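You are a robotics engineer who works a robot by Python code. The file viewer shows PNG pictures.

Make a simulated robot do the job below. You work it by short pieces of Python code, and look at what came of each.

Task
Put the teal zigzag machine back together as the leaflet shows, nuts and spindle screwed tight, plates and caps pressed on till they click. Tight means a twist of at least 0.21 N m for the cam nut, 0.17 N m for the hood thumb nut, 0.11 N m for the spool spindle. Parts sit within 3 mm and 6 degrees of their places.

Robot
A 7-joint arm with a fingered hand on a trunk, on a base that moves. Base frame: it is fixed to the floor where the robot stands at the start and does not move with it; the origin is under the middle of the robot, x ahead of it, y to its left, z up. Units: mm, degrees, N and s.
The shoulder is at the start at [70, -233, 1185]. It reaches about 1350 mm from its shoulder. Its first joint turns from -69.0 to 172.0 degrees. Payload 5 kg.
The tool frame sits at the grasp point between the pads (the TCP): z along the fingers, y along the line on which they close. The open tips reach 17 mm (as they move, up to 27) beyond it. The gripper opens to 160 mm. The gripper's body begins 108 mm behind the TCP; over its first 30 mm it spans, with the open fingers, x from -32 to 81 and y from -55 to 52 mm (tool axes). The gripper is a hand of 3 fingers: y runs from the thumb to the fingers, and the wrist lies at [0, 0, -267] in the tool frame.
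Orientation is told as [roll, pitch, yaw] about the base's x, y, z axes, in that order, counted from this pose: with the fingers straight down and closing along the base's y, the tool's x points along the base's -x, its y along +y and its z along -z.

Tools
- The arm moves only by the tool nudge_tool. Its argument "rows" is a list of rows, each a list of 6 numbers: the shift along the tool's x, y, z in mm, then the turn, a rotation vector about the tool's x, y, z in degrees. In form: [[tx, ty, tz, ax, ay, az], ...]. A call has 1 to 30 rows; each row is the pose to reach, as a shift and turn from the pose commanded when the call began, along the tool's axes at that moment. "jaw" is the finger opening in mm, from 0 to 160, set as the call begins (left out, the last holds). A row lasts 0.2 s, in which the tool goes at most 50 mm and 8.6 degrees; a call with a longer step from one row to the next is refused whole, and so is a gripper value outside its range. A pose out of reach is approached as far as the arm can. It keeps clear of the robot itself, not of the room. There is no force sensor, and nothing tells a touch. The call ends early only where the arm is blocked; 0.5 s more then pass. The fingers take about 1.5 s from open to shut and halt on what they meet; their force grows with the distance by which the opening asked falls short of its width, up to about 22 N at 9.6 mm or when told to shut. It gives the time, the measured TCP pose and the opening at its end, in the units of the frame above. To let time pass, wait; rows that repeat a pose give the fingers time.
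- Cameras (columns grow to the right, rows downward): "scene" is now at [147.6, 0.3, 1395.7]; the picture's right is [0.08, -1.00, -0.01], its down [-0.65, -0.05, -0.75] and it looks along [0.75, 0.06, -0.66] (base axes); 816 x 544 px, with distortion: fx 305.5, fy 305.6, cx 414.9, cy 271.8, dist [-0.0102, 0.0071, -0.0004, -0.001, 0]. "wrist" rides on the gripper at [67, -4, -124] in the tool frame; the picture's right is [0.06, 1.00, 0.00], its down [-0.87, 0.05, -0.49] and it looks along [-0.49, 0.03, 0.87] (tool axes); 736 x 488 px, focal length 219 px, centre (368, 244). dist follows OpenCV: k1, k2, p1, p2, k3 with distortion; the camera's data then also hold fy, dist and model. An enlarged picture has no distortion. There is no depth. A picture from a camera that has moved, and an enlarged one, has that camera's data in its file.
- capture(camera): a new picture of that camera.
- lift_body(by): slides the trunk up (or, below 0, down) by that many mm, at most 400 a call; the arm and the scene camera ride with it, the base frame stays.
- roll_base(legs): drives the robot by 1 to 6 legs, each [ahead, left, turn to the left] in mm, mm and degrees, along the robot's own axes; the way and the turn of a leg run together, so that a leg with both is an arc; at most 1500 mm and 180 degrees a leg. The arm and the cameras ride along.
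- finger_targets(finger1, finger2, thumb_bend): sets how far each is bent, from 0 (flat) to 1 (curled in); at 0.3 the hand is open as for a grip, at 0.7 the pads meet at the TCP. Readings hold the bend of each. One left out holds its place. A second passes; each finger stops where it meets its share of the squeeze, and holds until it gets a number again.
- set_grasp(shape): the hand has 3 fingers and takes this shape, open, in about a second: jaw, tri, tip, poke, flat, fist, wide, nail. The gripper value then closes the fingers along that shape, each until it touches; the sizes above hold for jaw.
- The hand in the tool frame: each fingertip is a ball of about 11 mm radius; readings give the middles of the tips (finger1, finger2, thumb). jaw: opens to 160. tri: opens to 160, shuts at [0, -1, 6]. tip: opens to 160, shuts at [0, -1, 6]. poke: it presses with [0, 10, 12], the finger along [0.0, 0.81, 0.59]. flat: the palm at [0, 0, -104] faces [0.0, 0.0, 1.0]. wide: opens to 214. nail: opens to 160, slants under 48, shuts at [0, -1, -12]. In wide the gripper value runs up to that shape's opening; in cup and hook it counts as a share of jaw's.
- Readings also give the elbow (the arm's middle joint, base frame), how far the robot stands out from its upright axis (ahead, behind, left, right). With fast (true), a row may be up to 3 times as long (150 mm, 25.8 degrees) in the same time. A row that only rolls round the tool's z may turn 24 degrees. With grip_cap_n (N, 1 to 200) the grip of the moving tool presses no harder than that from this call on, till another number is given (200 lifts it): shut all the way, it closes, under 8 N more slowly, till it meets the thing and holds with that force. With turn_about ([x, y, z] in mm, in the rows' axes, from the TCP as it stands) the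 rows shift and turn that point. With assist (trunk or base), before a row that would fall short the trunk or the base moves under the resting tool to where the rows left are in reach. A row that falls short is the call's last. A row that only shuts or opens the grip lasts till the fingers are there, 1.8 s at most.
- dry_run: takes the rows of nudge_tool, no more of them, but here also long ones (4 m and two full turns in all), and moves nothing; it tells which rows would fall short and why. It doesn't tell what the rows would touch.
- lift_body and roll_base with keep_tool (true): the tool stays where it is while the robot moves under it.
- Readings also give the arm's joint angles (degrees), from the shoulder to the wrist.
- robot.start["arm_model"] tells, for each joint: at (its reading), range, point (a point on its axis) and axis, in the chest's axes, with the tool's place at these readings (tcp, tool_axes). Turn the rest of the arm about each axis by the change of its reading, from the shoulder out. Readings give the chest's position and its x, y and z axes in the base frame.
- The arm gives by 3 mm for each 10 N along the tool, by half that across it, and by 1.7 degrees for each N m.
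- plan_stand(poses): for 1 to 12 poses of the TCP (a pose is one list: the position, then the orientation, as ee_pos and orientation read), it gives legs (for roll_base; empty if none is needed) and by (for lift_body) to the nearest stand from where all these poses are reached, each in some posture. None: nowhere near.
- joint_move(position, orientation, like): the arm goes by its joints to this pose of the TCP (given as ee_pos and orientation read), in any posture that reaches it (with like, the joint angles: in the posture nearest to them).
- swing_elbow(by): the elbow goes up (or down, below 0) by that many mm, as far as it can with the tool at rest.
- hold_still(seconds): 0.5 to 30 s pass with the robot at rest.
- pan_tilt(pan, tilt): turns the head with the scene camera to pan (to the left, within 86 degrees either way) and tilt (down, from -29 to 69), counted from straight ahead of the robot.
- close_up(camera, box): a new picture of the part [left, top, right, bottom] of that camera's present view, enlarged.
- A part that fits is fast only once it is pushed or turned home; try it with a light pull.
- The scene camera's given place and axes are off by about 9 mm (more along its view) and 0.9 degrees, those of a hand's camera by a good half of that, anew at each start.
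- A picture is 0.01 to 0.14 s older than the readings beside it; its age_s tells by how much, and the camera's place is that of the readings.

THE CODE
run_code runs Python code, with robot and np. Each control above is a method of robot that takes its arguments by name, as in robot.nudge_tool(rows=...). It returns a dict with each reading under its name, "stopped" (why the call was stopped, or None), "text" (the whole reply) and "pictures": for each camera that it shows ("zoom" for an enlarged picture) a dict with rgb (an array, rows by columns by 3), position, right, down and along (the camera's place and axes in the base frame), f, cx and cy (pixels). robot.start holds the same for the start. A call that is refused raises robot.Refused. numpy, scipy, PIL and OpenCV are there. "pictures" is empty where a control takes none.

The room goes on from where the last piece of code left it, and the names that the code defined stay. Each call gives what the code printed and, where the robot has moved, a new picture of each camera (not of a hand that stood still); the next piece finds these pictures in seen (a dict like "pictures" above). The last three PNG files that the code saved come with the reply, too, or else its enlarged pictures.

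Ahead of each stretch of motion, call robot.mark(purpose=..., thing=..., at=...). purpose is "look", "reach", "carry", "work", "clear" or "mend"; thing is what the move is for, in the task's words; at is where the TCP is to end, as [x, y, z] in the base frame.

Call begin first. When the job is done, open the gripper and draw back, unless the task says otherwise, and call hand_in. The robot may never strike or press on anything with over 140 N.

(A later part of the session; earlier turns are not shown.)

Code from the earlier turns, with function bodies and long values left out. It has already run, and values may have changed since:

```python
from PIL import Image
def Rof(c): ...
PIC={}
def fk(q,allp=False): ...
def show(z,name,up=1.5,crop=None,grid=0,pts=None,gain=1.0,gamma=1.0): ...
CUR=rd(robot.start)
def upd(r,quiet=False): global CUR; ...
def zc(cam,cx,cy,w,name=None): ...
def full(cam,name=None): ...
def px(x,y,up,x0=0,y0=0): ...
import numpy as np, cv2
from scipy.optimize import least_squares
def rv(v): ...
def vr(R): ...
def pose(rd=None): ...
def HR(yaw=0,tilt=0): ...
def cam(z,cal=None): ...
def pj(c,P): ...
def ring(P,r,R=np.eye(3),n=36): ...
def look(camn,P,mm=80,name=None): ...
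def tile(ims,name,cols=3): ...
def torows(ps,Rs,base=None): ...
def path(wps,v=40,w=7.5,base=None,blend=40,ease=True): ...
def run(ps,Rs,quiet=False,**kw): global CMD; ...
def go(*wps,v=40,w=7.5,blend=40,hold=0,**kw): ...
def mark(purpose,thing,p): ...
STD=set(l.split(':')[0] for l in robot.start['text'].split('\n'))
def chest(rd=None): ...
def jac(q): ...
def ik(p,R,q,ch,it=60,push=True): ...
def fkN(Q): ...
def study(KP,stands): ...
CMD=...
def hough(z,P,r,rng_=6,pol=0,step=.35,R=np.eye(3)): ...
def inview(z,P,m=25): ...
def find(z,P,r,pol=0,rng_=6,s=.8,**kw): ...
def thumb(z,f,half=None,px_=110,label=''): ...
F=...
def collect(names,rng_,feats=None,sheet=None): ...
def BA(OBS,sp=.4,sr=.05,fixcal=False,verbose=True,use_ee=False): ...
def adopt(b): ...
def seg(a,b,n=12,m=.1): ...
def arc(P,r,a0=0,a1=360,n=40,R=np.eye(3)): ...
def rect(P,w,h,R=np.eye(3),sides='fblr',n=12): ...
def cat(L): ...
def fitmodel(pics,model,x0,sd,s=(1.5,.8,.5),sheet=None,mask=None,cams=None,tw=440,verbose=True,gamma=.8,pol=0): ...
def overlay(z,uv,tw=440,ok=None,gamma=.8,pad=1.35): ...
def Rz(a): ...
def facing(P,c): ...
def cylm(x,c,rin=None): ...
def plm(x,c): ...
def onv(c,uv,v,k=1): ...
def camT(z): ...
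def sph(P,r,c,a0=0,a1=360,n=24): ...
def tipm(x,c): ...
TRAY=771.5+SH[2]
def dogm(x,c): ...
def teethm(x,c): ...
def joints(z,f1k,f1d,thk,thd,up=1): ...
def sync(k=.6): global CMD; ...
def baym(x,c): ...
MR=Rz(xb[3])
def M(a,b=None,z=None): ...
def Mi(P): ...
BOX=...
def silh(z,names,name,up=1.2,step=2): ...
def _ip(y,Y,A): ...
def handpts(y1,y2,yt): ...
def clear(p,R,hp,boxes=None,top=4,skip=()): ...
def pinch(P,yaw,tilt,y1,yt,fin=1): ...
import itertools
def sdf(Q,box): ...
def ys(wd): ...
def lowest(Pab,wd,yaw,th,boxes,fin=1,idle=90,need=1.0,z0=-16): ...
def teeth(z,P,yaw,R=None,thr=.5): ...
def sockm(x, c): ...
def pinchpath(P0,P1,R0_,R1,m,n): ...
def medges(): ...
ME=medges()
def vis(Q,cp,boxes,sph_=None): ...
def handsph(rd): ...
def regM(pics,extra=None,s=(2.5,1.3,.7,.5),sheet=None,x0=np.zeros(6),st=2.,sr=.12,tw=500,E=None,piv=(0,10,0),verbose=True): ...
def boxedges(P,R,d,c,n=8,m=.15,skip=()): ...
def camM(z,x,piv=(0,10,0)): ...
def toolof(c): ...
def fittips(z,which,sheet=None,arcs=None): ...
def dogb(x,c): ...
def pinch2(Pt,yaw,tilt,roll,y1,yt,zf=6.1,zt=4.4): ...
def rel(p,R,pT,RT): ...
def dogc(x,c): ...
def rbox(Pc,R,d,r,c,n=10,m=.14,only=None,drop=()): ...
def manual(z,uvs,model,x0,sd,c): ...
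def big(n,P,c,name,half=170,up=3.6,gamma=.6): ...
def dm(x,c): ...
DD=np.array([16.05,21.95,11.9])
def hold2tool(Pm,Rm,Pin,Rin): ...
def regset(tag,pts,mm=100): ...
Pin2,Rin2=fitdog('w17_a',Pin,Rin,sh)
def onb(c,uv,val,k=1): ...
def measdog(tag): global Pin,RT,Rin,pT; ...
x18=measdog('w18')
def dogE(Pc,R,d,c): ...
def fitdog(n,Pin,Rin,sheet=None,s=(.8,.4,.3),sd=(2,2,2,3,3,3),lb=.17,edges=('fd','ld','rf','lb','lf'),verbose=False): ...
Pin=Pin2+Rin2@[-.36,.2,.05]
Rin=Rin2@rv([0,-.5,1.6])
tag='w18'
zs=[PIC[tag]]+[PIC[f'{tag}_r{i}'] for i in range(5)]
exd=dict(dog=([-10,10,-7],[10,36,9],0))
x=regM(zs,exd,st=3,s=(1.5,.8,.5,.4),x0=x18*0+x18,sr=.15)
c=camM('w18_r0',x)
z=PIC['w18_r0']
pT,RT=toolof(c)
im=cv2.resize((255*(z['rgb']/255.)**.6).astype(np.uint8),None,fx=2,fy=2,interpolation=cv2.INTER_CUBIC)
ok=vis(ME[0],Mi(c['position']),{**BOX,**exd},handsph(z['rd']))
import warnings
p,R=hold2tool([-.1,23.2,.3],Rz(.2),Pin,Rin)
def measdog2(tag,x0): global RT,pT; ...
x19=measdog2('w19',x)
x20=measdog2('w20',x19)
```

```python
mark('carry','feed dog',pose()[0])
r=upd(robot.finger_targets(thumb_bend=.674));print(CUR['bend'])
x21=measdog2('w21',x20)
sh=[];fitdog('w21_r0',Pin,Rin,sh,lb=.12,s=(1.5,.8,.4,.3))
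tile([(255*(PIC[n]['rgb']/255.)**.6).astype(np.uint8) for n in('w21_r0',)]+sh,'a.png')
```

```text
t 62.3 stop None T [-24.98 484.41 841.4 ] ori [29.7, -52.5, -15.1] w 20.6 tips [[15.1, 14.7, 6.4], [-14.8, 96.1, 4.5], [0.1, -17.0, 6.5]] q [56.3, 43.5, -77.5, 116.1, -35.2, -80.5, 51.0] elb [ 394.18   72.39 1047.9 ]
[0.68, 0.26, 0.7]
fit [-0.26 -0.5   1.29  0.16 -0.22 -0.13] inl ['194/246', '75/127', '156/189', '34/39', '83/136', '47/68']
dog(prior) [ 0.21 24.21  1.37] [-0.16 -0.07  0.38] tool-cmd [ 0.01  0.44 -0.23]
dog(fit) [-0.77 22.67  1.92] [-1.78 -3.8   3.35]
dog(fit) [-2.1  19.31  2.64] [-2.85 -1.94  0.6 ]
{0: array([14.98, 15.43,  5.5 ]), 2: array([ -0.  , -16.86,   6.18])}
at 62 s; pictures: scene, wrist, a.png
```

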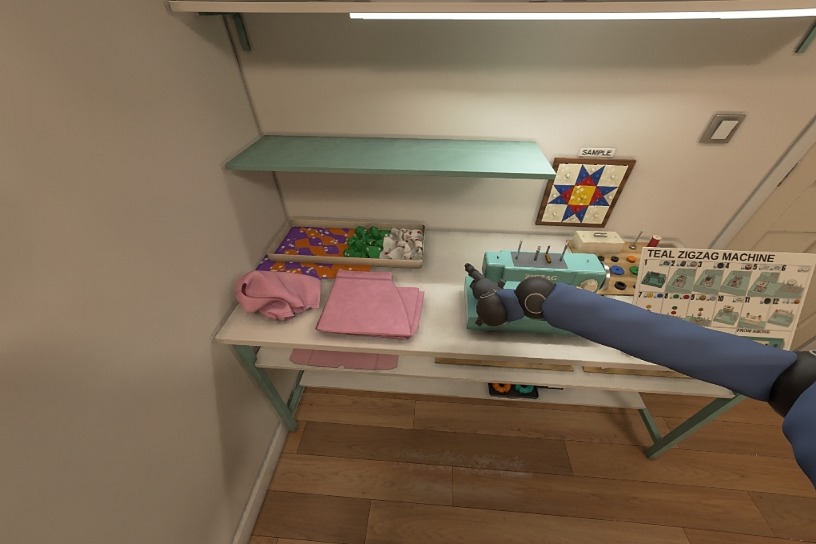

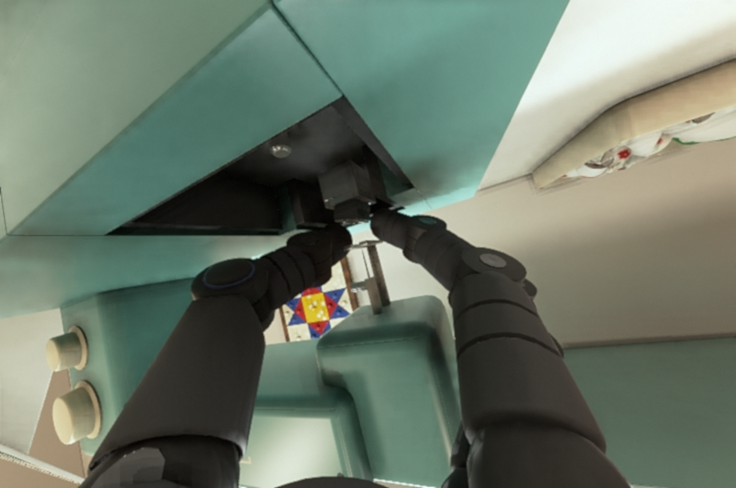

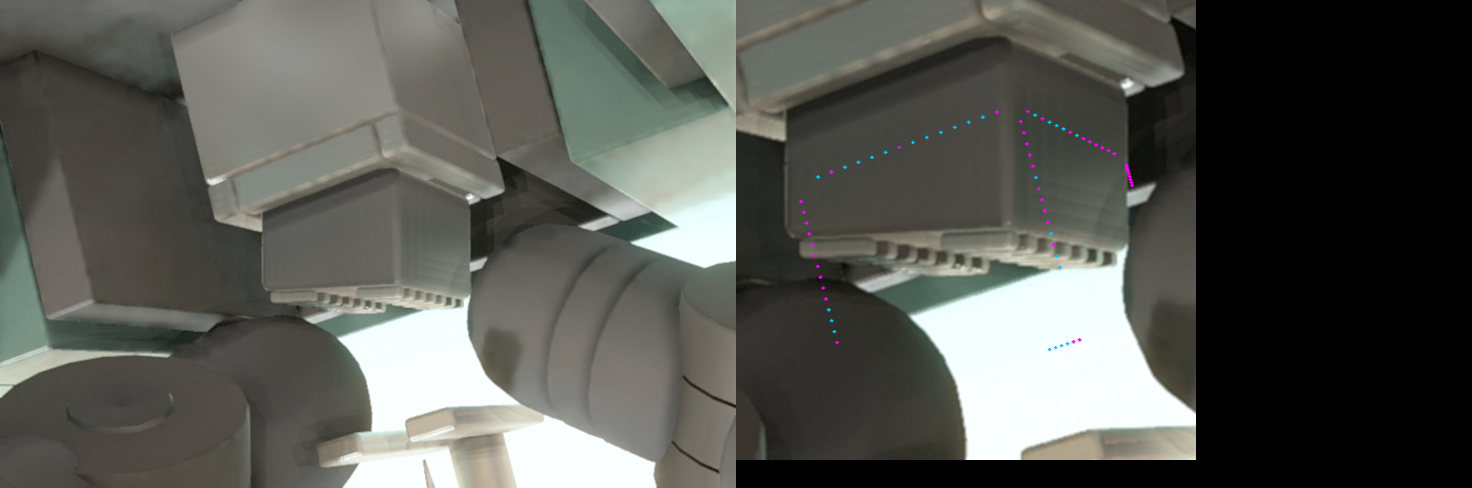

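```python
z=zc('wrist',355,210,122,'w21_z');c=camM('w21_z',x21)
show(z,'a.png',up=3.2,crop=[170,90,570,390],gamma=.55,grid=20)
def corners(P,R): return np.array([P+R@(DD/2*[sx,sy,sz]) for sx in(-1,1) for sy in(-1,1) for sz in(-1,1)])
c0_=camM('w21_r0',x21)
def mdl(y,c):
    c['only']=['rf','lb','lf','fu'];return rbox(M(y[:3]),MR@rv(y[3:]),DD,.6,c,only=c['only'],m=.2)+rbox(M(y[:3]),MR@rv(y[3:]),DD,.6,c.setdefault('c2',dict(position=c['position'])),only=['lu'])
uv=np.array([[262,288],[401,284],[471,292],[393,168]])
f=lambda y:np.array([M(y[:3])+MR@rv(y[3:])@(np.array(s)*(DD/2-.25)) for s in((1,-1,1),(-1,-1,1),(-1,1,1),(-1,-1,-1))])
y=manual(None,uv,f,np.array([1,23.4,-4.5,0,12,0.]),np.array([3,2,3,8,10,8]),c0_);print(y)
sh=[];y=fitmodel(['w21_z'],mdl,y,[2,2,2,5,5,5],s=(.8,.5,.3),cams=[c],sheet=sh,tw=600);print(Mi(corners(M(y[:3]),MR@rv(y[3:]))));tile(sh,'b.png')
```

```text
rms px 1.036601894641997
[ 0.32 21.72 -5.12 -2.1  14.58 -0.8 ]
fit [ 0.57 22.11 -4.69  0.41 15.32 -2.3 ] inl ['41/49']
[[ -9.18  11.53  -8.32]
 [ -6.04  11.38   3.15]
 [ -8.29  33.47  -8.29]
 [ -5.14  33.32   3.19]
 [  6.29  10.91 -12.57]
 [  9.43  10.76  -1.09]
 [  7.18  32.84 -12.53]
 [ 10.32  32.69  -1.05]]
at 62 s; pictures: a.png, b.png
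```

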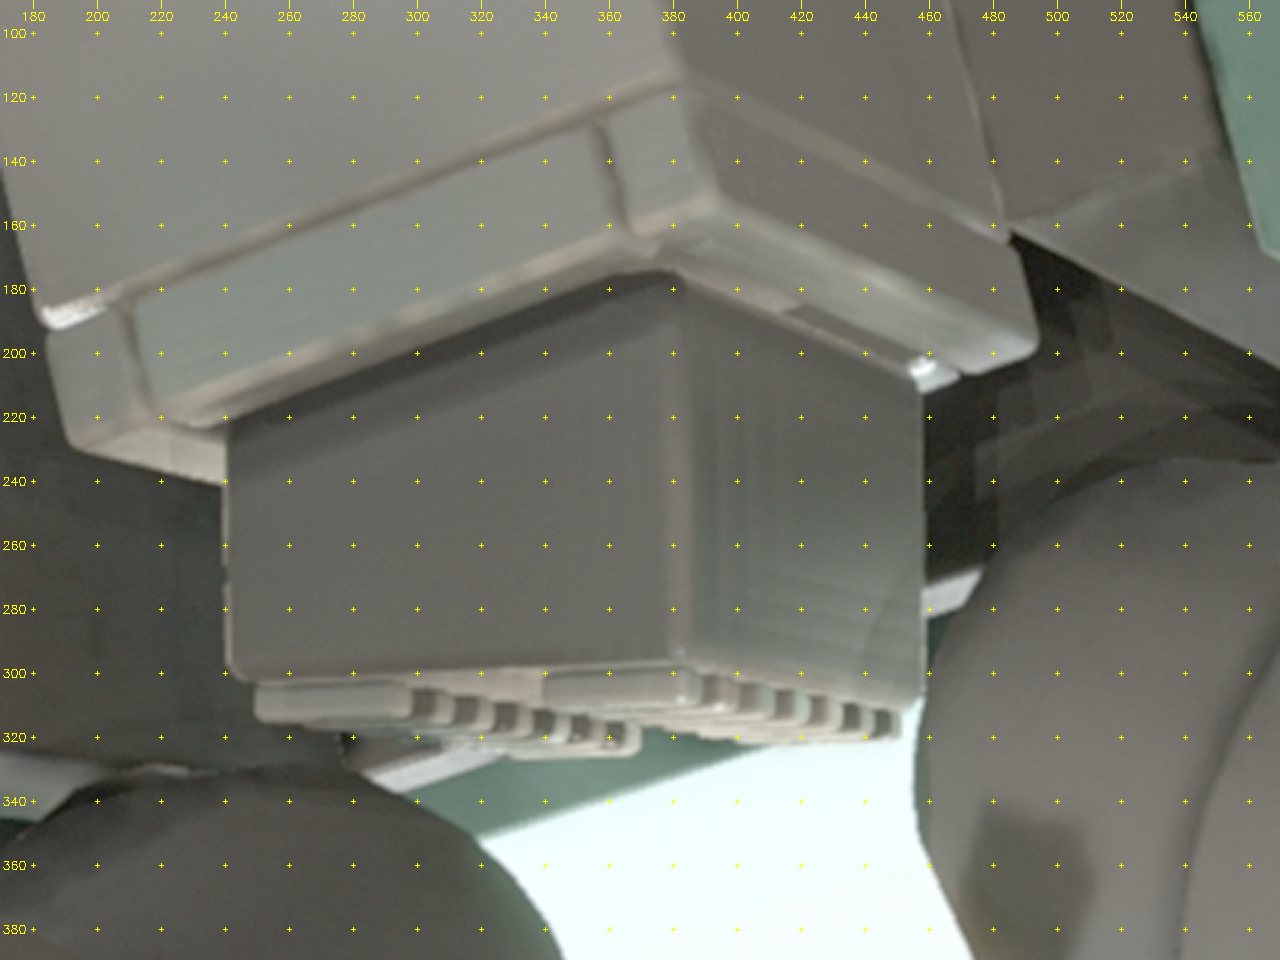

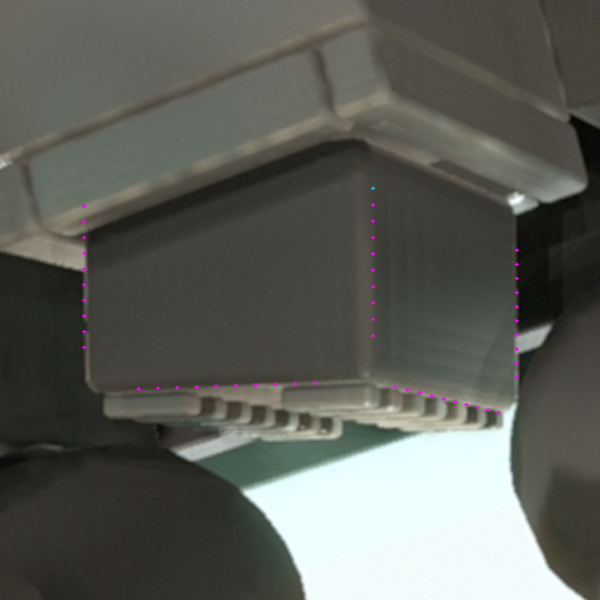

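```python
BOX['foot']=([-8.1,11.3,16.8],[8.1,40,18.8],0)
print('now',Mi(pT+RT@[15,15.4,5.4]),Mi(pT+RT@[0,-16.9,6]),clear(pT,RT,handpts(15.4,96,17),top=6))
def poseF(Pf,dth,dyaw,droll,tip=(15,15.4,5.4),base=None):
    R=MR@rv([0,-droll,0])@Rz(dyaw)@rv([-dth,0,0])@MR.T@(RT if base is None else base);return M(Pf)-R@np.array(tip),R
hp=handpts(15.4,96,17);out=[]
for b0,dth,dyaw,droll in itertools.product((13,16,19),(0,3,6,9),(-8,0,8),(0,3,5,7)):
    c_=[clear(*poseF(P,dth,dyaw,droll),hp,top=2) for P in ([-15.6,b0,8.6],[-13.6,b0,5.9])]
    out.append((min(c_[0][0][0],c_[1][0][0]),b0,dth,dyaw,droll,c_))
for o in sorted(out,reverse=True)[:8]: print(o)
p,R=poseF([-15.6,16,8.6],6,0,0);print(np.degrees(np.arccos(-R[2,2])),np.degrees(np.arccos(-RT[2,2])))
```

```text
now [-16.88  27.66   8.74] [18.27 22.15 10.5 ] [(-0.6, 'thtip', 'foot'), (0.5, 'thd', 'foot'), (1.1, 'f1tip', 'foot'), (2.7, 'f1d', 'stL'), (4.1, 'thm', 'stR'), (5.5, 'f2p', 'head')]
(0.4, 16, 9, -8, 0, [[(0.4, 'f1tip', 'foot'), (0.8, 'thtip', 'foot')], [(0.7, 'thtip', 'nR'), (1.1, 'f1tip', 'nL')]])
(0.4, 16, 6, -8, 0, [[(0.4, 'f1tip', 'foot'), (1.0, 'thtip', 'foot')], [(0.4, 'thtip', 'nR'), (1.0, 'thd', 'stR')]])
(0.4, 13, 9, -8, 3, [[(0.4, 'f1tip', 'foot'), (1.8, 'f1d', 'foot')], [(1.1, 'f1tip', 'nL'), (1.3, 'f1d', 'nL')]])
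(0.4, 13, 9, -8, 0, [[(0.4, 'f1tip', 'foot'), (1.6, 'f1d', 'foot')], [(0.7, 'thtip', 'nR'), (1.1, 'f1tip', 'nL')]])
(0.4, 13, 6, 0, 3, [[(0.4, 'f1tip', 'foot'), (0.5, 'thtip', 'foot')], [(1.1, 'f1tip', 'nL'), (1.2, 'f1d', 'nL')]])
(0.4, 13, 6, -8, 0, [[(0.4, 'f1tip', 'foot'), (1.7, 'f1d', 'foot')], [(0.4, 'thtip', 'nR'), (1.1, 'f1tip', 'nL')]])
(0.4, 13, 3, 0, 3, [[(0.4, 'f1tip', 'foot'), (0.6, 'thtip', 'foot')], [(0.9, 'thtip', 'stR'), (1.1, 'f1tip', 'nL')]])
(0.3, 19, 0, 8, 3, [[(0.3, 'thtip', 'foot'), (0.4, 'f1tip', 'foot')], [(0.3, 'thtip', 'stR'), (0.5, 'thd', 'stR')]])
52.06889554404608 57.93227857876117
at 62 s; pictures: none, as the robot has not moved
```

```python
wp=[poseF(P,7*k,-6*k,1*k) for P,k in (([-16.8,21,8.7],.5),([-16.2,16,8.8],1),([-15.4,16,8.3],1),([-14.4,16,7.1],1),([-13.5,16,6.0],1),([-13.5,16,6.0],1),([-15.2,15,7.8],1),([-16.8,11,9.2],1))]
print([clear(p,R,hp,top=1)[0] for p,R in wp])
cw=[rel(p,R,pT,RT) for p,R in wp]
mark('mend','feed dog',wp[4][0])
r=run([c_[0] for c_ in cw],[c_[1] for c_ in cw])
z=look('wrist',M(0,20,-5),70,'w22_a');show(z,'a.png',up=1.4,gamma=.6)
```

```text
[(-1.2, 'thtip', 'foot'), (-0.2, 'thtip', 'foot'), (0.5, 'f1tip', 'foot'), (0.9, 'f1tip', 'foot'), (0.8, 'thtip', 'stR'), (0.8, 'thtip', 'stR'), (0.8, 'f1tip', 'foot'), (0.8, 'f1tip', 'foot')]
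t 64.8 stop None T [-25.18 467.87 842.9 ] ori [21.2, -48.2, -14.5] w 23.3 tips [[15.1, 14.7, 6.4], [-14.8, 96.1, 4.5], [1.0, -19.2, 5.7]] q [29.8, 28.3, -37.6, 115.3, -50.2, -93.2, 34.4] elb [278.54 -13.09 859.8 ]
  err [0.26 1.35 1.34] [-0.01  0.15  0.29]
at 65 s; pictures: scene, wrist, a.png
```

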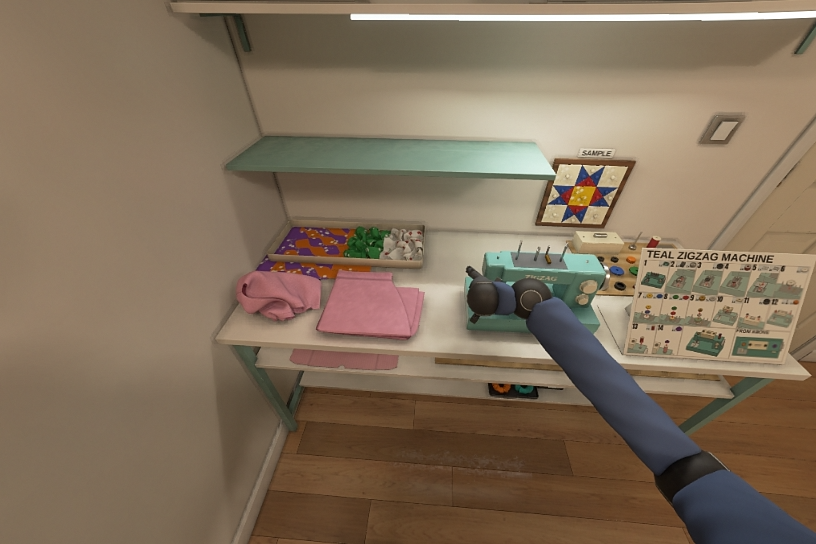

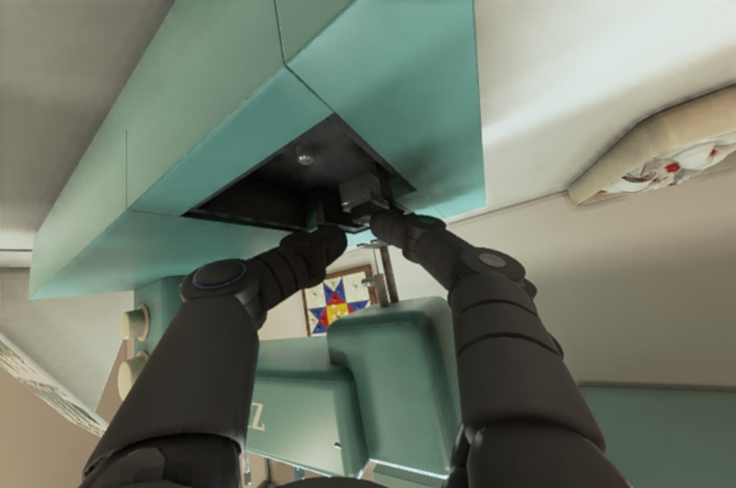

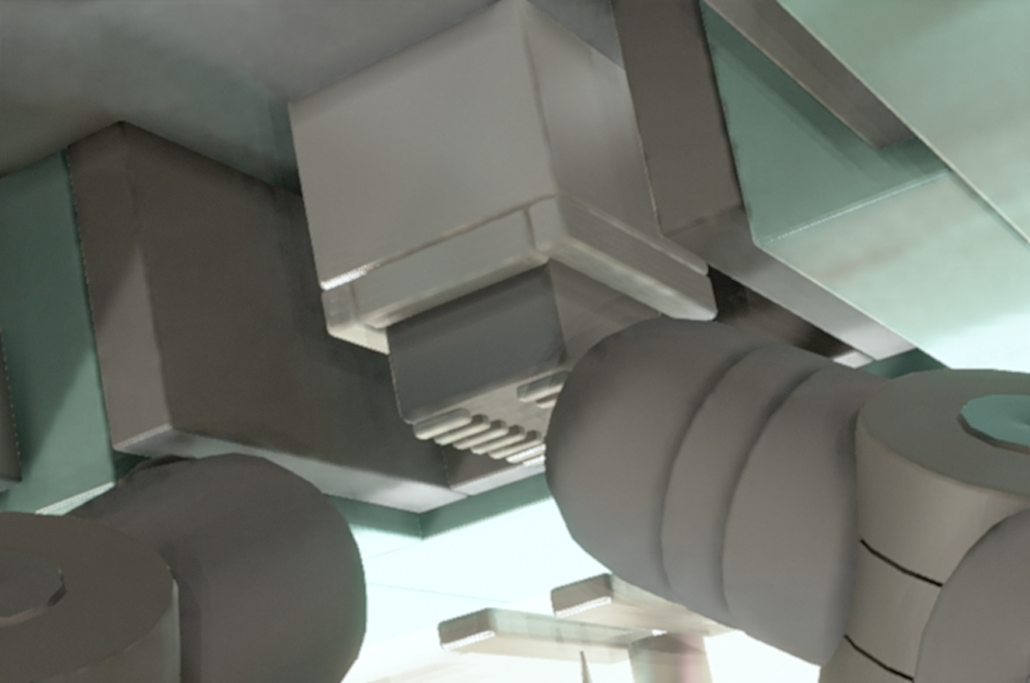

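```python
hb={k:BOX[k] for k in('head','arm')}
for nm,wd,z_ in (('hook',41.3,13),('case',33.6,9),('bobbin',20,6)):
    yf=np.sqrt((wd/2+10)**2-225);hp3=handpts(yf,yf,wd/2+11)
    for yaw in (-12,-8,-4,0):
        print(nm,yaw,[(th,clear(M(0,-35.3,z_),HR(yaw,th),hp3,hb,top=1)[0]) for th in (6,8,10)])
sync(.5);pT,RT=CMD
P0=Mi(CMD[0]);print(P0)
R1=HR(-8,35)@Rz(12);wps=[(M(P0+[0,-28,3]),None),(M(P0+[0,-70,25]),None),(M(10,-85,110),R1),([70,390,1060],HR(0,5))]
ps,Rs=path(wps,v=35,w=7,blend=25)
print(len(ps),[clear(p,R,handpts(15,96,19),top=1)[0] for p,R in zip(ps,Rs)])
print(robot.dry_run(rows=torows(ps,Rs))['text'])
```

```text
hook -12 [(6, (-3.0, 'palm', 'head')), (8, (0.9, 'f2p', 'head')), (10, (4.0, 'f2p', 'head'))]
hook -8 [(6, (-3.6, 'palm', 'arm')), (8, (0.3, 'palm', 'arm')), (10, (4.3, 'palm', 'arm'))]
hook -4 [(6, (-4.7, 'palm', 'arm')), (8, (-0.8, 'palm', 'arm')), (10, (3.2, 'palm', 'arm'))]
hook 0 [(6, (-5.8, 'palm', 'arm')), (8, (-1.9, 'palm', 'arm')), (10, (2.1, 'palm', 'arm'))]
case -12 [(6, (-4.6, 'palm', 'head')), (8, (-0.4, 'palm', 'head')), (10, (3.4, 'f2p', 'head'))]
case -8 [(6, (-5.1, 'palm', 'arm')), (8, (-0.9, 'palm', 'arm')), (10, (3.3, 'palm', 'arm'))]
case -4 [(6, (-6.3, 'palm', 'arm')), (8, (-2.1, 'palm', 'arm')), (10, (2.1, 'palm', 'arm'))]
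case 0 [(6, (-7.5, 'palm', 'arm')), (8, (-3.3, 'palm', 'arm')), (10, (0.9, 'palm', 'arm'))]
bobbin -12 [(6, (-5.4, 'palm', 'head')), (8, (-1.1, 'palm', 'head')), (10, (1.5, 'f2p', 'head'))]
bobbin -8 [(6, (-5.7, 'palm', 'arm')), (8, (-1.4, 'palm', 'arm')), (10, (2.8, 'palm', 'arm'))]
bobbin -4 [(6, (-7.0, 'palm', 'arm')), (8, (-2.6, 'palm', 'arm')), (10, (1.7, 'palm', 'arm'))]
bobbin 0 [(6, (-8.2, 'palm', 'arm')), (8, (-3.9, 'palm', 'arm')), (10, (0.5, 'palm', 'arm'))]
[ 1.97  6.37 20.87]
12 [(6.7, 'f1tip', 'nL'), (20.4, 'f2d', 'head'), (23.6, 'f2d', 'head'), (27.3, 'f2tip', 'head'), (32.7, 'f2tip', 'head'), (35.4, 'f2tip', 'head'), (32.7, 'f2tip', 'head'), (39.4, 'f2tip', 'head'), (55.5, 'f2tip', 'head'), (76.0, 'f2tip', 'head'), (89.6, 'f2tip', 'arm'), (95.7, 'f2tip', 'arm')]
would fall short: row 7, 8, 9, 10, 11, 12 (row 7: joint 6 at its end (1 is at the shoulder); short by 18.0 mm and 4.0 degrees; another posture of the arm reaches the last pose; with assist the robot looks for a place from which the rows are in reach)
fingertips at the last pose, as now bent (base frame): [[347.0, 150.0, 1053.0], [331.0, 235.0, 1057.0], [378.0, 128.0, 1054.0]]
at 65 s; pictures: scene, wrist
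```

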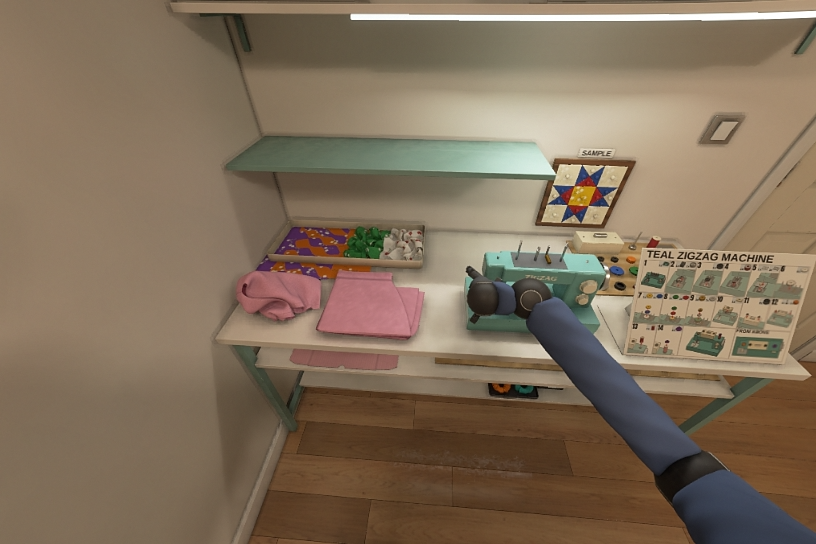

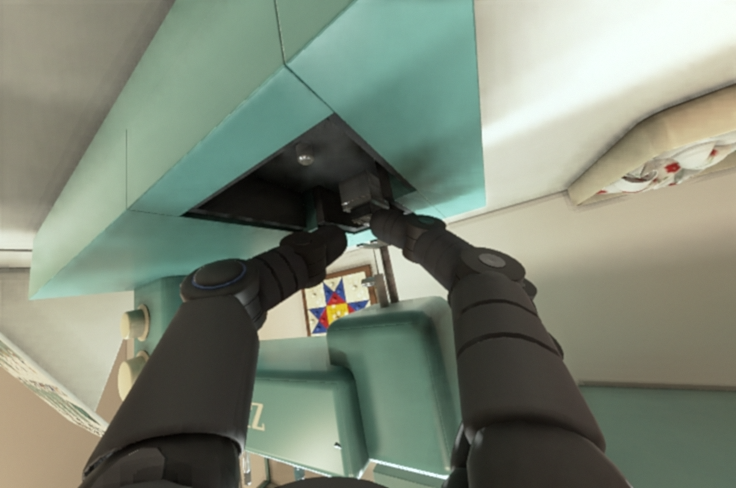

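```python
def swivel(p,R,q,ch,n=40,sg=1):
    q,e,m,ps=ik(p,R,q,ch,it=30,push=False);out=[(q.copy(),ps[3])]
    for k in range(n):
        _,_,J=jac(q);v=np.linalg.svd(J)[2][-1];ps1=fk(q+v,True)[2];ps0=fk(q,True)[2]
        if k==0: v*=np.sign(ps1[3,2]-ps0[3,2])*sg
        else: v*=np.sign(v@vp)
        vp=v;q2,e,m,ps=ik(p,R,q+v*7,ch,it=6,push=False)
        if e>1 or m<=0: break
        q=q2;out.append((q.copy(),ps[3]))
    return out
Rw=HR(2,48)@Rz(8);pw=M(5,-75,55)
for q,el in swivel(pw,Rw,CUR['joint angles'],chest())[::4]: print(q.round(),el.round())
ps,Rs=path([(M(P0+[0,-28,3]),None),(M(P0+[0,-60,18]),None),(pw,Rw)],v=25,w=6,blend=15)
print([clear(p,R,handpts(15,96,19),top=1)[0] for p,R in zip(ps,Rs)])
mark('clear','feed dog',pw)
r=run(ps,Rs)
z=look('wrist',M(0,20,-5),70,'w23_a');show(z,'a.png',up=1.2,gamma=.6)
```

```text
[ 11. -12.  15. 128. -76. -88. -26.] [ -73. -148.  749.]
[(4.1, 'f1tip', 'nL'), (17.4, 'f1d', 'bedL'), (20.9, 'f2d', 'head'), (23.6, 'f1tip', 'bedF'), (23.5, 'f1tip', 'bedF'), (24.8, 'f1tip', 'bedF'), (27.3, 'f1tip', 'bedF'), (29.4, 'f1tip', 'bedF'), (30.3, 'f1tip', 'bedF')]
t 67.2 stop None T [-20.25 384.65 876.6 ] ori [9.1, -47.2, 21.6] w 21.7 tips [[15.1, 14.7, 6.4], [-14.8, 96.1, 4.5], [0.2, -18.8, 4.4]] q [6.9, -4.4, 5.7, 129.2, -49.1, -87.2, -41.6] elb [  -7.02 -184.71  731.8 ]
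  err [ 0.62 -1.23  0.24] [-0.14  0.24  0.09]
at 67 s; pictures: scene, wrist, a.png
```

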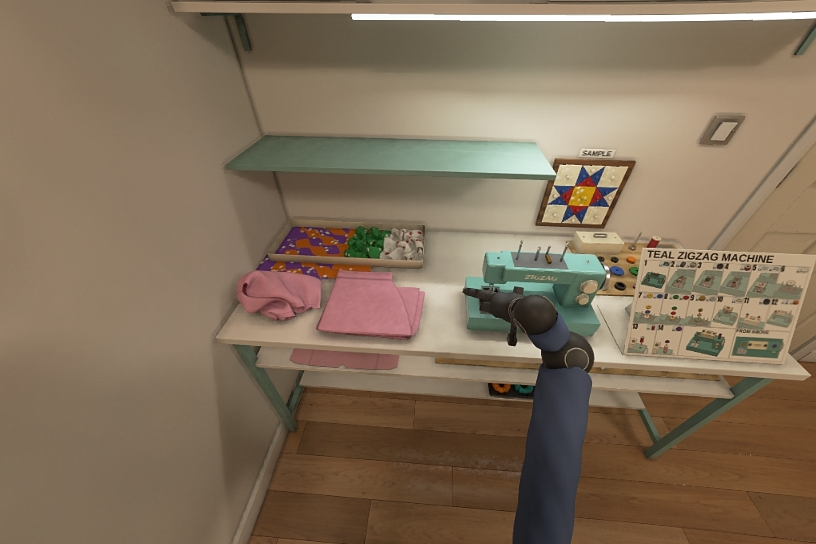

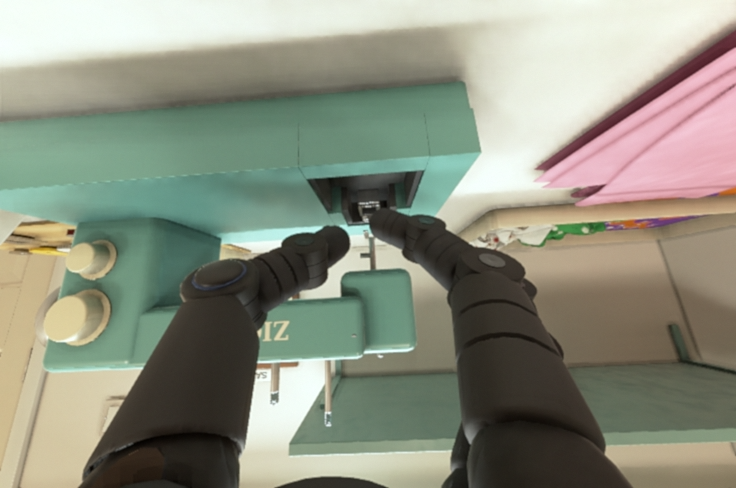

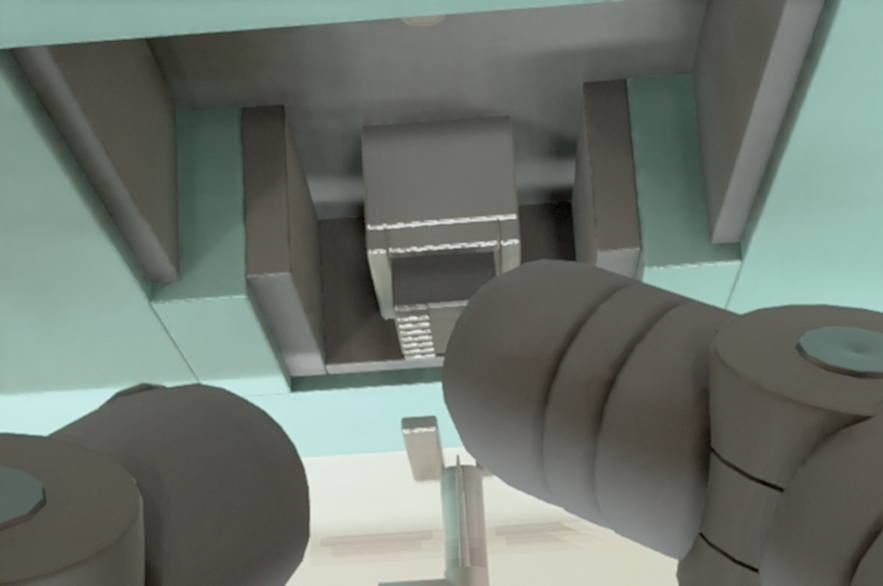

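```python
for sg in (1,-1):
    print('dir',sg)
    for q,el in swivel(*pose(),CUR['joint angles'],chest(),n=70,sg=sg)[::5]: print(q.round(),el.round())
```

```text
dir 1
[  7.  -6.   8. 129. -49. -87. -44.] [ -25. -185.  733.]
[ 12. -15.  18. 128. -77. -89. -29.] [-104. -144.  756.]
dir -1
[  7.  -6.   8. 129. -49. -87. -44.] [ -25. -185.  733.]
[  5.   1.  -1. 130. -21. -86. -61.] [  35. -206.  727.]
[  5.   7. -11. 130.   7. -86. -78.] [  87. -205.  730.]
[  8.  12. -20. 129.  35. -86. -96.] [ 135. -181.  742.]
[  13.   18.  -31.  128.   63.  -88. -112.] [ 187. -134.  766.]
at 67 s; pictures: none, as the robot has not moved
```

```python
def follow(ps,Rs,q,ch):
    out=[]
    for p,R in zip(ps,Rs): q,e,m,P=ik(p,R,q,ch,it=8,push=False);out.append((q.copy(),e,m,P[3]))
    return out
for th,yaw,dz in ((56,-5,0),(60,-5,0),(60,-15,0),(65,-5,0),(60,5,0),(48,2,150),(55,-5,100)):
    R_=HR(yaw,th)@Rz(8);c2=(chest()[0]+[0,0,dz],chest()[1])
    ps,Rs=path([(pw,R_)],v=20,w=2);q=follow(ps,Rs,CUR['joint angles'],c2)[-1][0]
    s_=swivel(pw,R_,q,c2,n=90,sg=-1);s2=swivel(pw,R_,q,c2,n=90,sg=1);s_=max((s_,s2),key=lambda s:max(e[2] for _,e in s))
    top=max(s_,key=lambda s:s[1][2]);print(th,yaw,dz,'top',top[0].round(),top[1].round(),'max j5',max(q[4] for q,_ in s_).round(),'min j6',min(q[5] for q,_ in s_).round())
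```

```text
56 -5 0 top [ 33.  48. -62. 130.  18. -82. -25.] [421. -55. 956.] max j5 80.0 min j6 -82.0
60 -5 0 top [  78.   41. -101.  128.  -83.  -79.  102.] [ 371.  145. 1181.] max j5 2.0 min j6 -81.0
60 -15 0 top [  93.   30. -146.  127.   76.  -98.  -15.] [ 289.  210. 1276.] max j5 76.0 min j6 -98.0
65 -5 0 top [ 100.   35. -147.  130.   24.  -84.   31.] [ 336.  179. 1335.] max j5 24.0 min j6 -87.0
60 5 0 top [ 102.   43. -144.  130.   11.  -69.   31.] [ 396.  133. 1343.] max j5 11.0 min j6 -69.0
48 2 150 top [  95.   33. -144.  119.  -14.  -62.   62.] [ 321.  192. 1450.] max j5 -5.0 min j6 -67.0
55 -5 100 top [  99.   24. -144.  122.  -44.  -71.  102.] [ 238.  231. 1437.] max j5 40.0 min j6 -76.0
at 67 s; pictures: none, as the robot has not moved
```

```python
mark('clear','feed dog',pw)
r=go((pw+[0,0,8],HR(5,61)@Rz(8)),w=7,jaw=56)
r=upd(robot.swing_elbow(by=600));print([l for l in r['text'].split('\n') if l.split(':')[0] not in STD])
sync(.7)
ps,Rs=path([(M(20,-85,100),HR(2,25)),([90,390,1060],HR(0,0))],v=40,w=8,blend=25)
print(robot.dry_run(rows=torows(ps,Rs))['text'])
```

```text
t 70.1 stop None T [-20.08 386.07 883.9 ] ori [14.1, -60.2, 20.3] w 55.8 tips [[14.0, 38.6, 6.5], [-14.9, 39.1, 7.0], [0.6, -39.9, 5.0]] q [15.8, 42.8, -41.2, 131.3, 10.4, -68.7, -38.5] elb [ 394.28 -145.    877.2 ]
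  err [ 0.79  0.19 -0.46] [ 0.19 -0.03 -0.13]
Traceback (most recent call last):
  File "code80", line 4, in <module>
    r=upd(robot.swing_elbow(by=600));print([l for l in r['text'].split('\n') if l.split(':')[0] not in STD])
          ~~~~~~~~~~~~~~~~~^^^^^^^^
Refused: 600 is not a number from -400 to 400
at 70 s; pictures: scene, wrist
```

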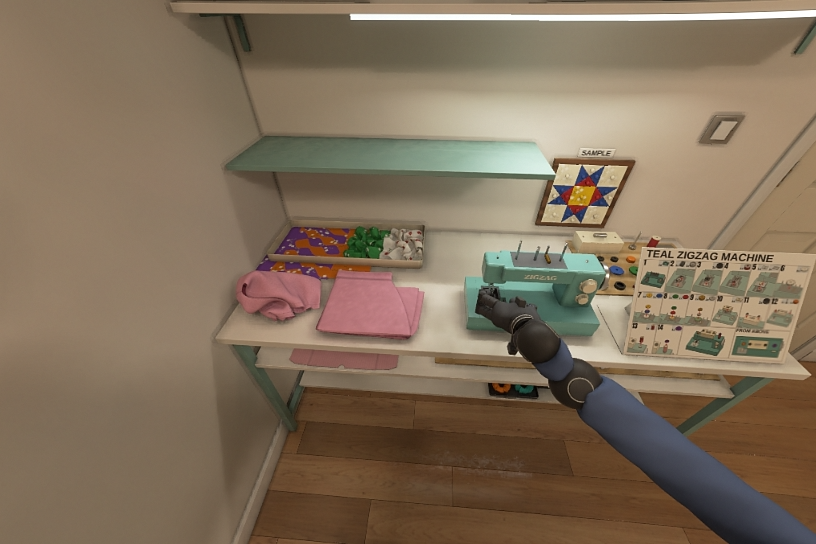

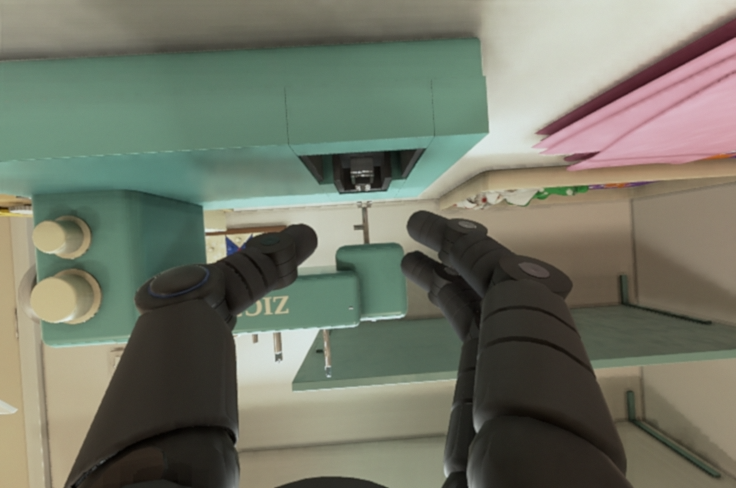

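```python
zs=[full('wrist','w24')]+[look('wrist',M(P),90,f'w24_r{i}') for i,P in enumerate([(0,20,-3),(-42,-60,-5),(42,-60,-5)])]
exd=dict(dog=([-8,12,-12],[8,35,1],0));x24=regM(zs,exd,st=3,s=(3,1.5,.8,.5,.4),sr=.15);c=camM('w24_r0',x24)
sh=[]
def mdl(y,c): return rbox(M(y[:3]),MR@rv(y[3:]),DD,.6,c,only=['rf','lf','fu'],m=.2)
show(PIC['w24_r0'],'a.png',up=1.5,gamma=.6,pts=[pj(c,corners(M(0,23.4,-6.35),MR))])
r=upd(robot.swing_elbow(by=400));print([l for l in r['text'].split('\n') if l.split(':')[0] not in STD])
sync(.7)
ps,Rs=path([(M(20,-85,100),HR(2,25)),([90,390,1060],HR(0,0))],v=40,w=8,blend=25)
print(robot.dry_run(rows=torows(ps,Rs))['text'])
```

```text
fit [-0.06 -0.04  0.6   0.14 -0.02 -0.21] inl ['290/330', '233/262', '135/155', '138/153']
t 74.9 stop None T [-23.33 385.37 885.2 ] ori [14.2, -60.2, 20.2] w 55.8 tips [[14.0, 38.6, 6.5], [-14.9, 39.1, 7.0], [0.6, -39.9, 5.0]] q [92.6, 49.0, -132.4, 131.5, 15.3, -71.1, 16.9] elb [ 434.65   99.62 1273.  ]
[]
every row is in reach
fingertips at the last pose, as now bent (base frame): [[347.0, 152.0, 1053.0], [372.0, 168.0, 1052.0], [401.0, 93.0, 1054.0]]
at 75 s; pictures: scene, wrist, a.png
```

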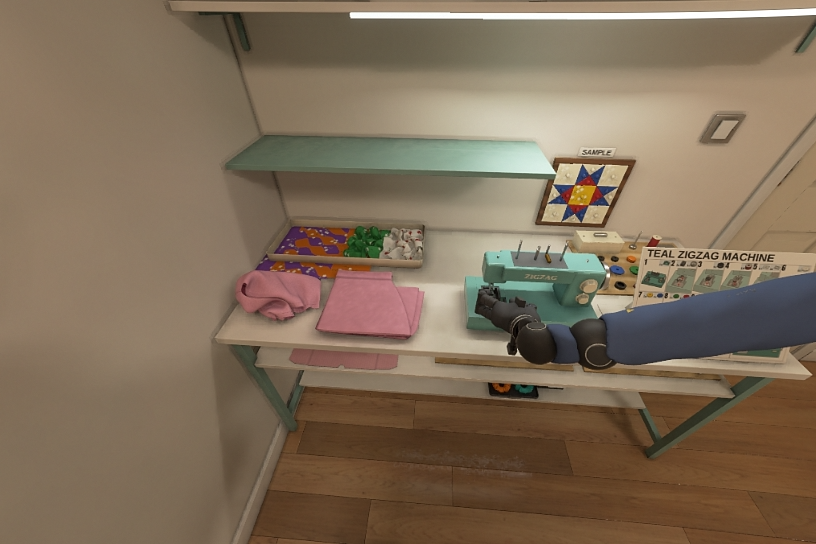

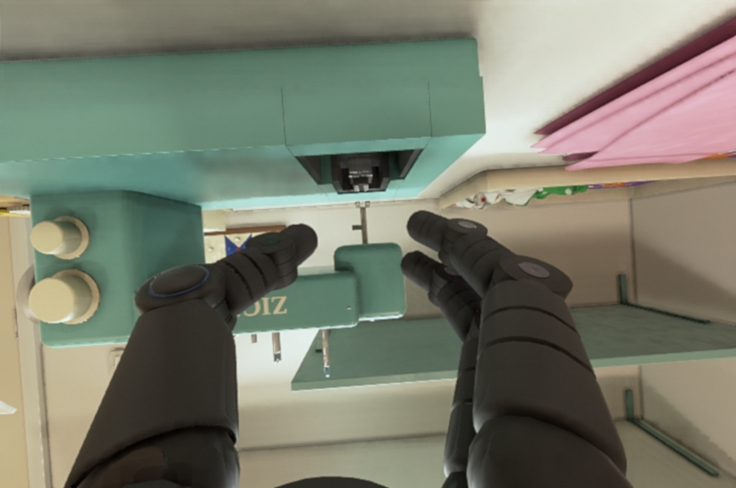

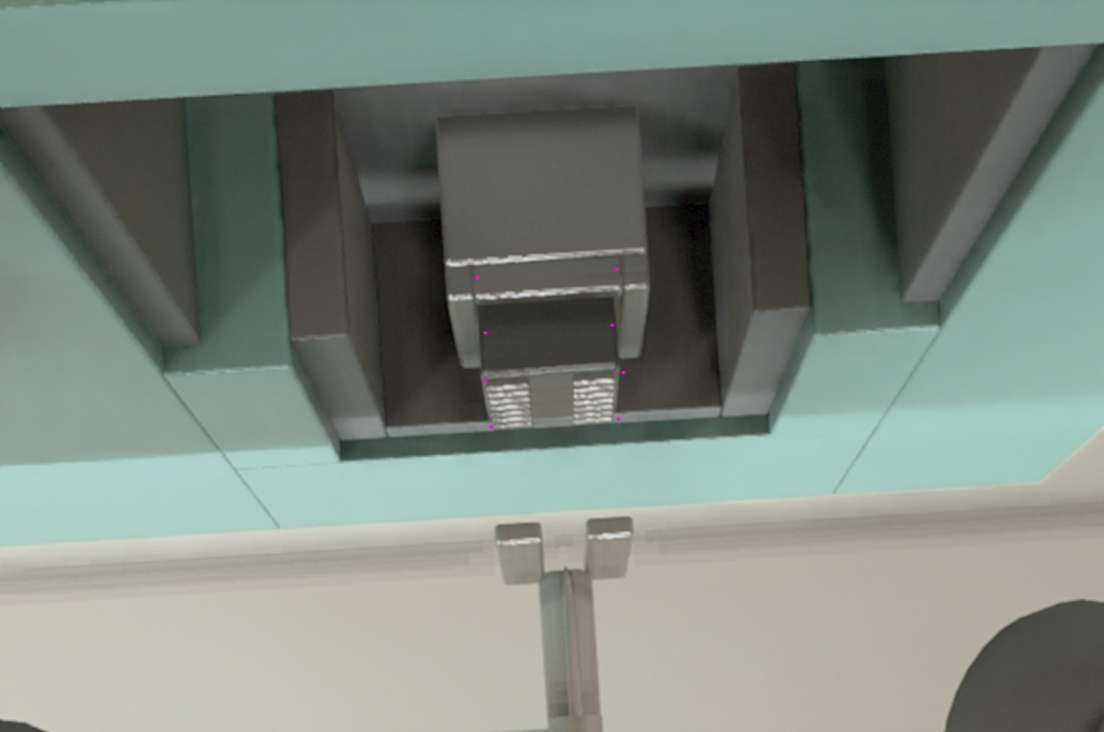

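```python
mark('reach','hook',[367,597,830])
r=run(ps,Rs,grip_cap_n=10)
r=upd(robot.roll_base(legs=[[170,-177,0]]));print(chest()[0]);sync(1)
HOOK=np.array([367.3,596.8,TRAY+15]);RH=HR(0,8)
def grasp3(P,R,yc=1.2,zc_=6): return np.array(P)-R@[0,yc,zc_]
g=grasp3([HOOK[0],HOOK[1],TRAY+15.2],RH);print(g)
r=go(([360,600,960],RH),(g+[0,0,36],None),v=42,blend=40,jaw=56);sync()
z=look('wrist',HOOK,90,'w25_a');show(z,'a.png',up=1,gamma=.8)
```

```text
t 77.8 stop None T [  91.07  390.6  1061.  ] ori [0.1, 0.1, 31.3] w 55.8 tips [[14.0, 38.6, 6.5], [-14.9, 39.1, 7.0], [0.6, -39.9, 5.0]] q [123.8, 42.0, -122.4, 106.2, -75.0, 21.1, 60.0] elb [ 385.89   81.25 1506.7 ]
  err [1.07 0.6  1.  ] [-0.1  0.1 -0.3]
t 79.7 stop None T [ 261.61  562.65 1062.2 ] ori [0.1, 0.0, 31.7] w 55.8 tips [[14.0, 38.6, 6.5], [-14.9, 39.1, 7.0], [0.6, -39.9, 5.0]] q [124.0, 41.9, -122.3, 106.4, -75.1, 21.0, 60.2] elb [ 556.24  259.87 1509.9 ]
[ -20.38 -179.89 1279.5 ]
[368.5  595.96 789.72]
t 82.6 stop None T [368.87 597.87 825.1 ] ori [0.0, -7.8, 31.7] w 55.8 tips [[14.0, 38.6, 6.5], [-14.9, 39.1, 7.0], [0.6, -39.9, 5.0]] q [103.9, 51.6, -122.7, 101.9, -61.9, -2.1, 48.7] elb [ 625.68  253.08 1349.  ]
  err [ 0.37  1.9  -0.62] [-0.2 -0.   0.1]
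at 83 s; pictures: scene, wrist, a.png
```

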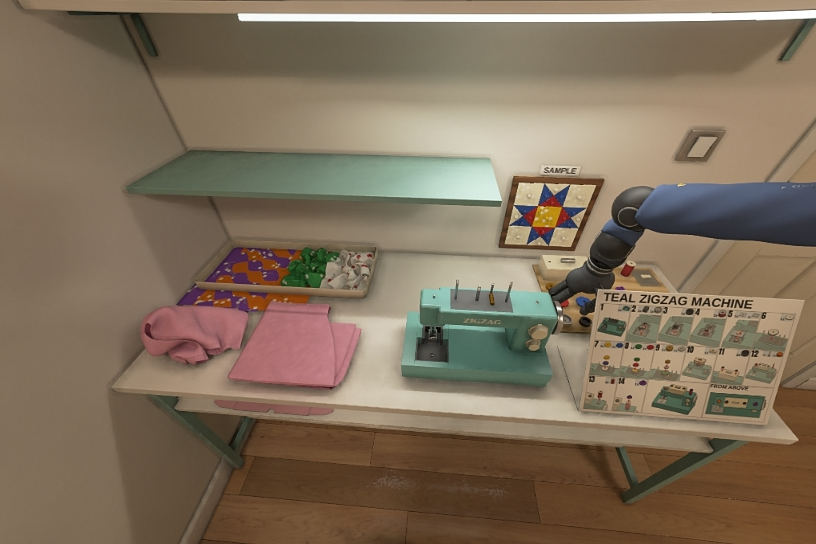

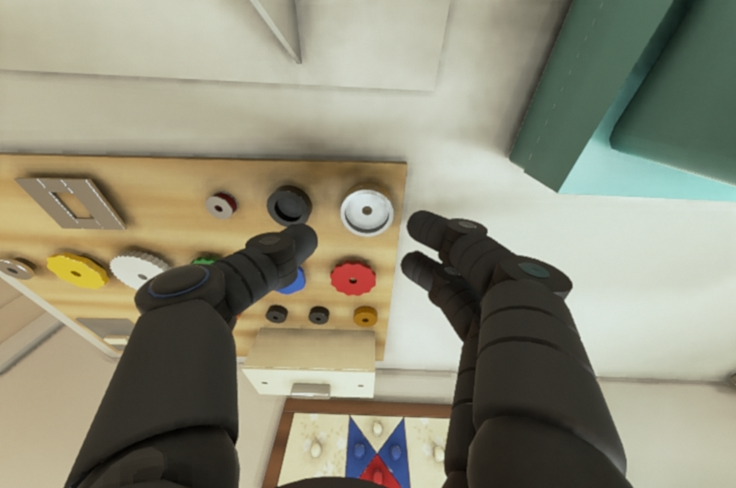

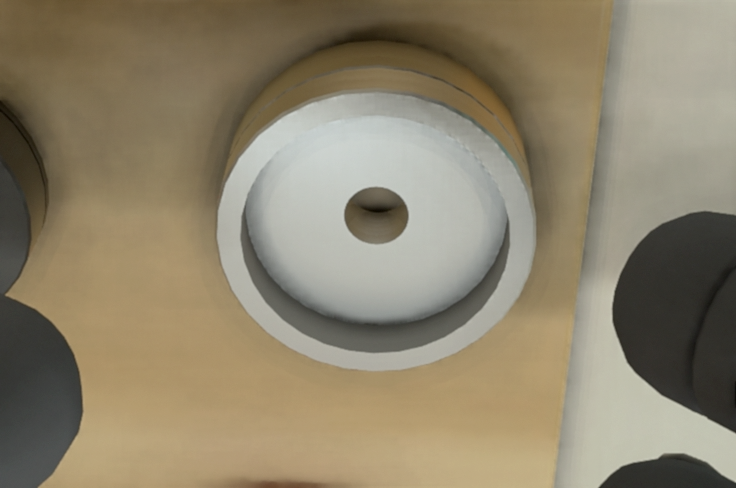

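```python
src11=r'''
def handvis(P,c,rd):
    S=handsph(rd);return vis(Mi(np.atleast_2d(P)),Mi(c['position']),{},S)
def regT(tag,feats,sr=.12,verbose=True):
    "true camera pose from known holes; returns a function that gives the corrected camera of any picture of this pose"
    Fz=full('wrist',tag);c=cam(Fz);obs=[]
    for fn in feats:
        P,r_,pol=F[fn]
        if not inview(Fz,P,15) or not handvis(ring(P,r_+1,n=8),c,CUR).all(): continue
        z=look('wrist',P,40,f'{tag}_{fn}');pxs=np.linalg.norm(P-c['position'])/z['f']
        try: f=find(z,P,r_,pol,rng_=4,s=max(.6,2*pxs))
        except Exception: continue
        if f['mad']<.3*pxs+.04 and abs(f['r']/r_-1)<.2 and f['n']>60: obs.append((f'{tag}_{fn}',fn,f['uv'],f['r']))
    def fix(z,x):
        z=PIC[z] if isinstance(z,str) else z;c=cam(z);R=rv(x[3:])@Rof(c);c.update(position=c['position']+x[:3],right=R[:,0],down=R[:,1],along=R[:,2]);return c
    def res(x):
        e=np.array([pj(fix(o[0],x),F[o[1]][0])[0]-o[2] for o in obs]).reshape(-1,2)/1.2;return np.r_[(e/(1+(e**2).sum(1,keepdims=True)/9)**.25).ravel(),x[:3]/1.5,x[3:]/sr]
    so=least_squares(res,np.zeros(6))
    if verbose: print('regT',so.x,[(o[1],round(float(np.linalg.norm(pj(fix(o[0],so.x),F[o[1]][0])[0]-o[2])),1)) for o in obs])
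    NEW.extend(obs);return lambda z:fix(z,so.x)
'''
open('lib11.py','w').write(src11); exec(src11)
NEW=[]
fx=regT('w25',['red','nutC','nut1','nut2','bobbin','hoodL','hoodR','yellow','gear','washer'])
look('wrist',[430,599,779],80,'w25_b')
def hookm(x,c):
    a=c.setdefault('a0',facing(x[:3],c));o=np.array([x[0],x[1],0])
    return [arc(o+[0,0,x[2]],x[3],n=60),arc(o+[0,0,x[2]],x[4],a+70,a+290,40),arc(o+[0,0,x[5]],x[6],n=24),arc(o+[0,0,x[7]],x[3],a-40,a+40,14),arc(o+[0,0,x[8]],x[3],a-40,a+40,14)]
sh=[];cs=[fx('w25_a'),cam(PIC['w5_c'])]
xh=fitmodel(['w25_a','w5_c'],hookm,[367.3,596.8,783.5,20.6,17.5,776,4.2,769.5,777],[2,2,1,.5,.5,2,.5,2,2],cams=cs,s=(1.5,.8,.4),sheet=sh)
xc=fitmodel(['w25_b','w5_c'],cylm,[430.3,599.4,779.5,16.8,768.6,10.8],[2,2,1,.5,1,.5],cams=[fx('w25_b'),cam(PIC['w5_c'])],s=(1,.6,.4),sheet=sh)
pT,RT=toolof(cs[0]);print(pT-CMD[0]);tile(sh,'a.png',cols=4)
```

```text
regT [ 0.94  0.9  -0.6   0.01  0.03  0.03] [('red', 0.7), ('nutC', 0.1), ('nut1', 0.1), ('nut2', 0.2), ('bobbin', 0.3), ('hoodL', 0.3), ('hoodR', 0.1), ('yellow', 0.3), ('gear', 0.1)]
fit [367.29 596.89 783.58  20.57  17.49 776.63   4.31 768.54 776.27] inl ['133/149', '151/152']
fit [430.25 599.46 779.68  16.71 768.33  10.91] inl ['68/90', '87/92']
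[ 1.58  0.87 -1.  ]
at 83 s; pictures: a.png
```

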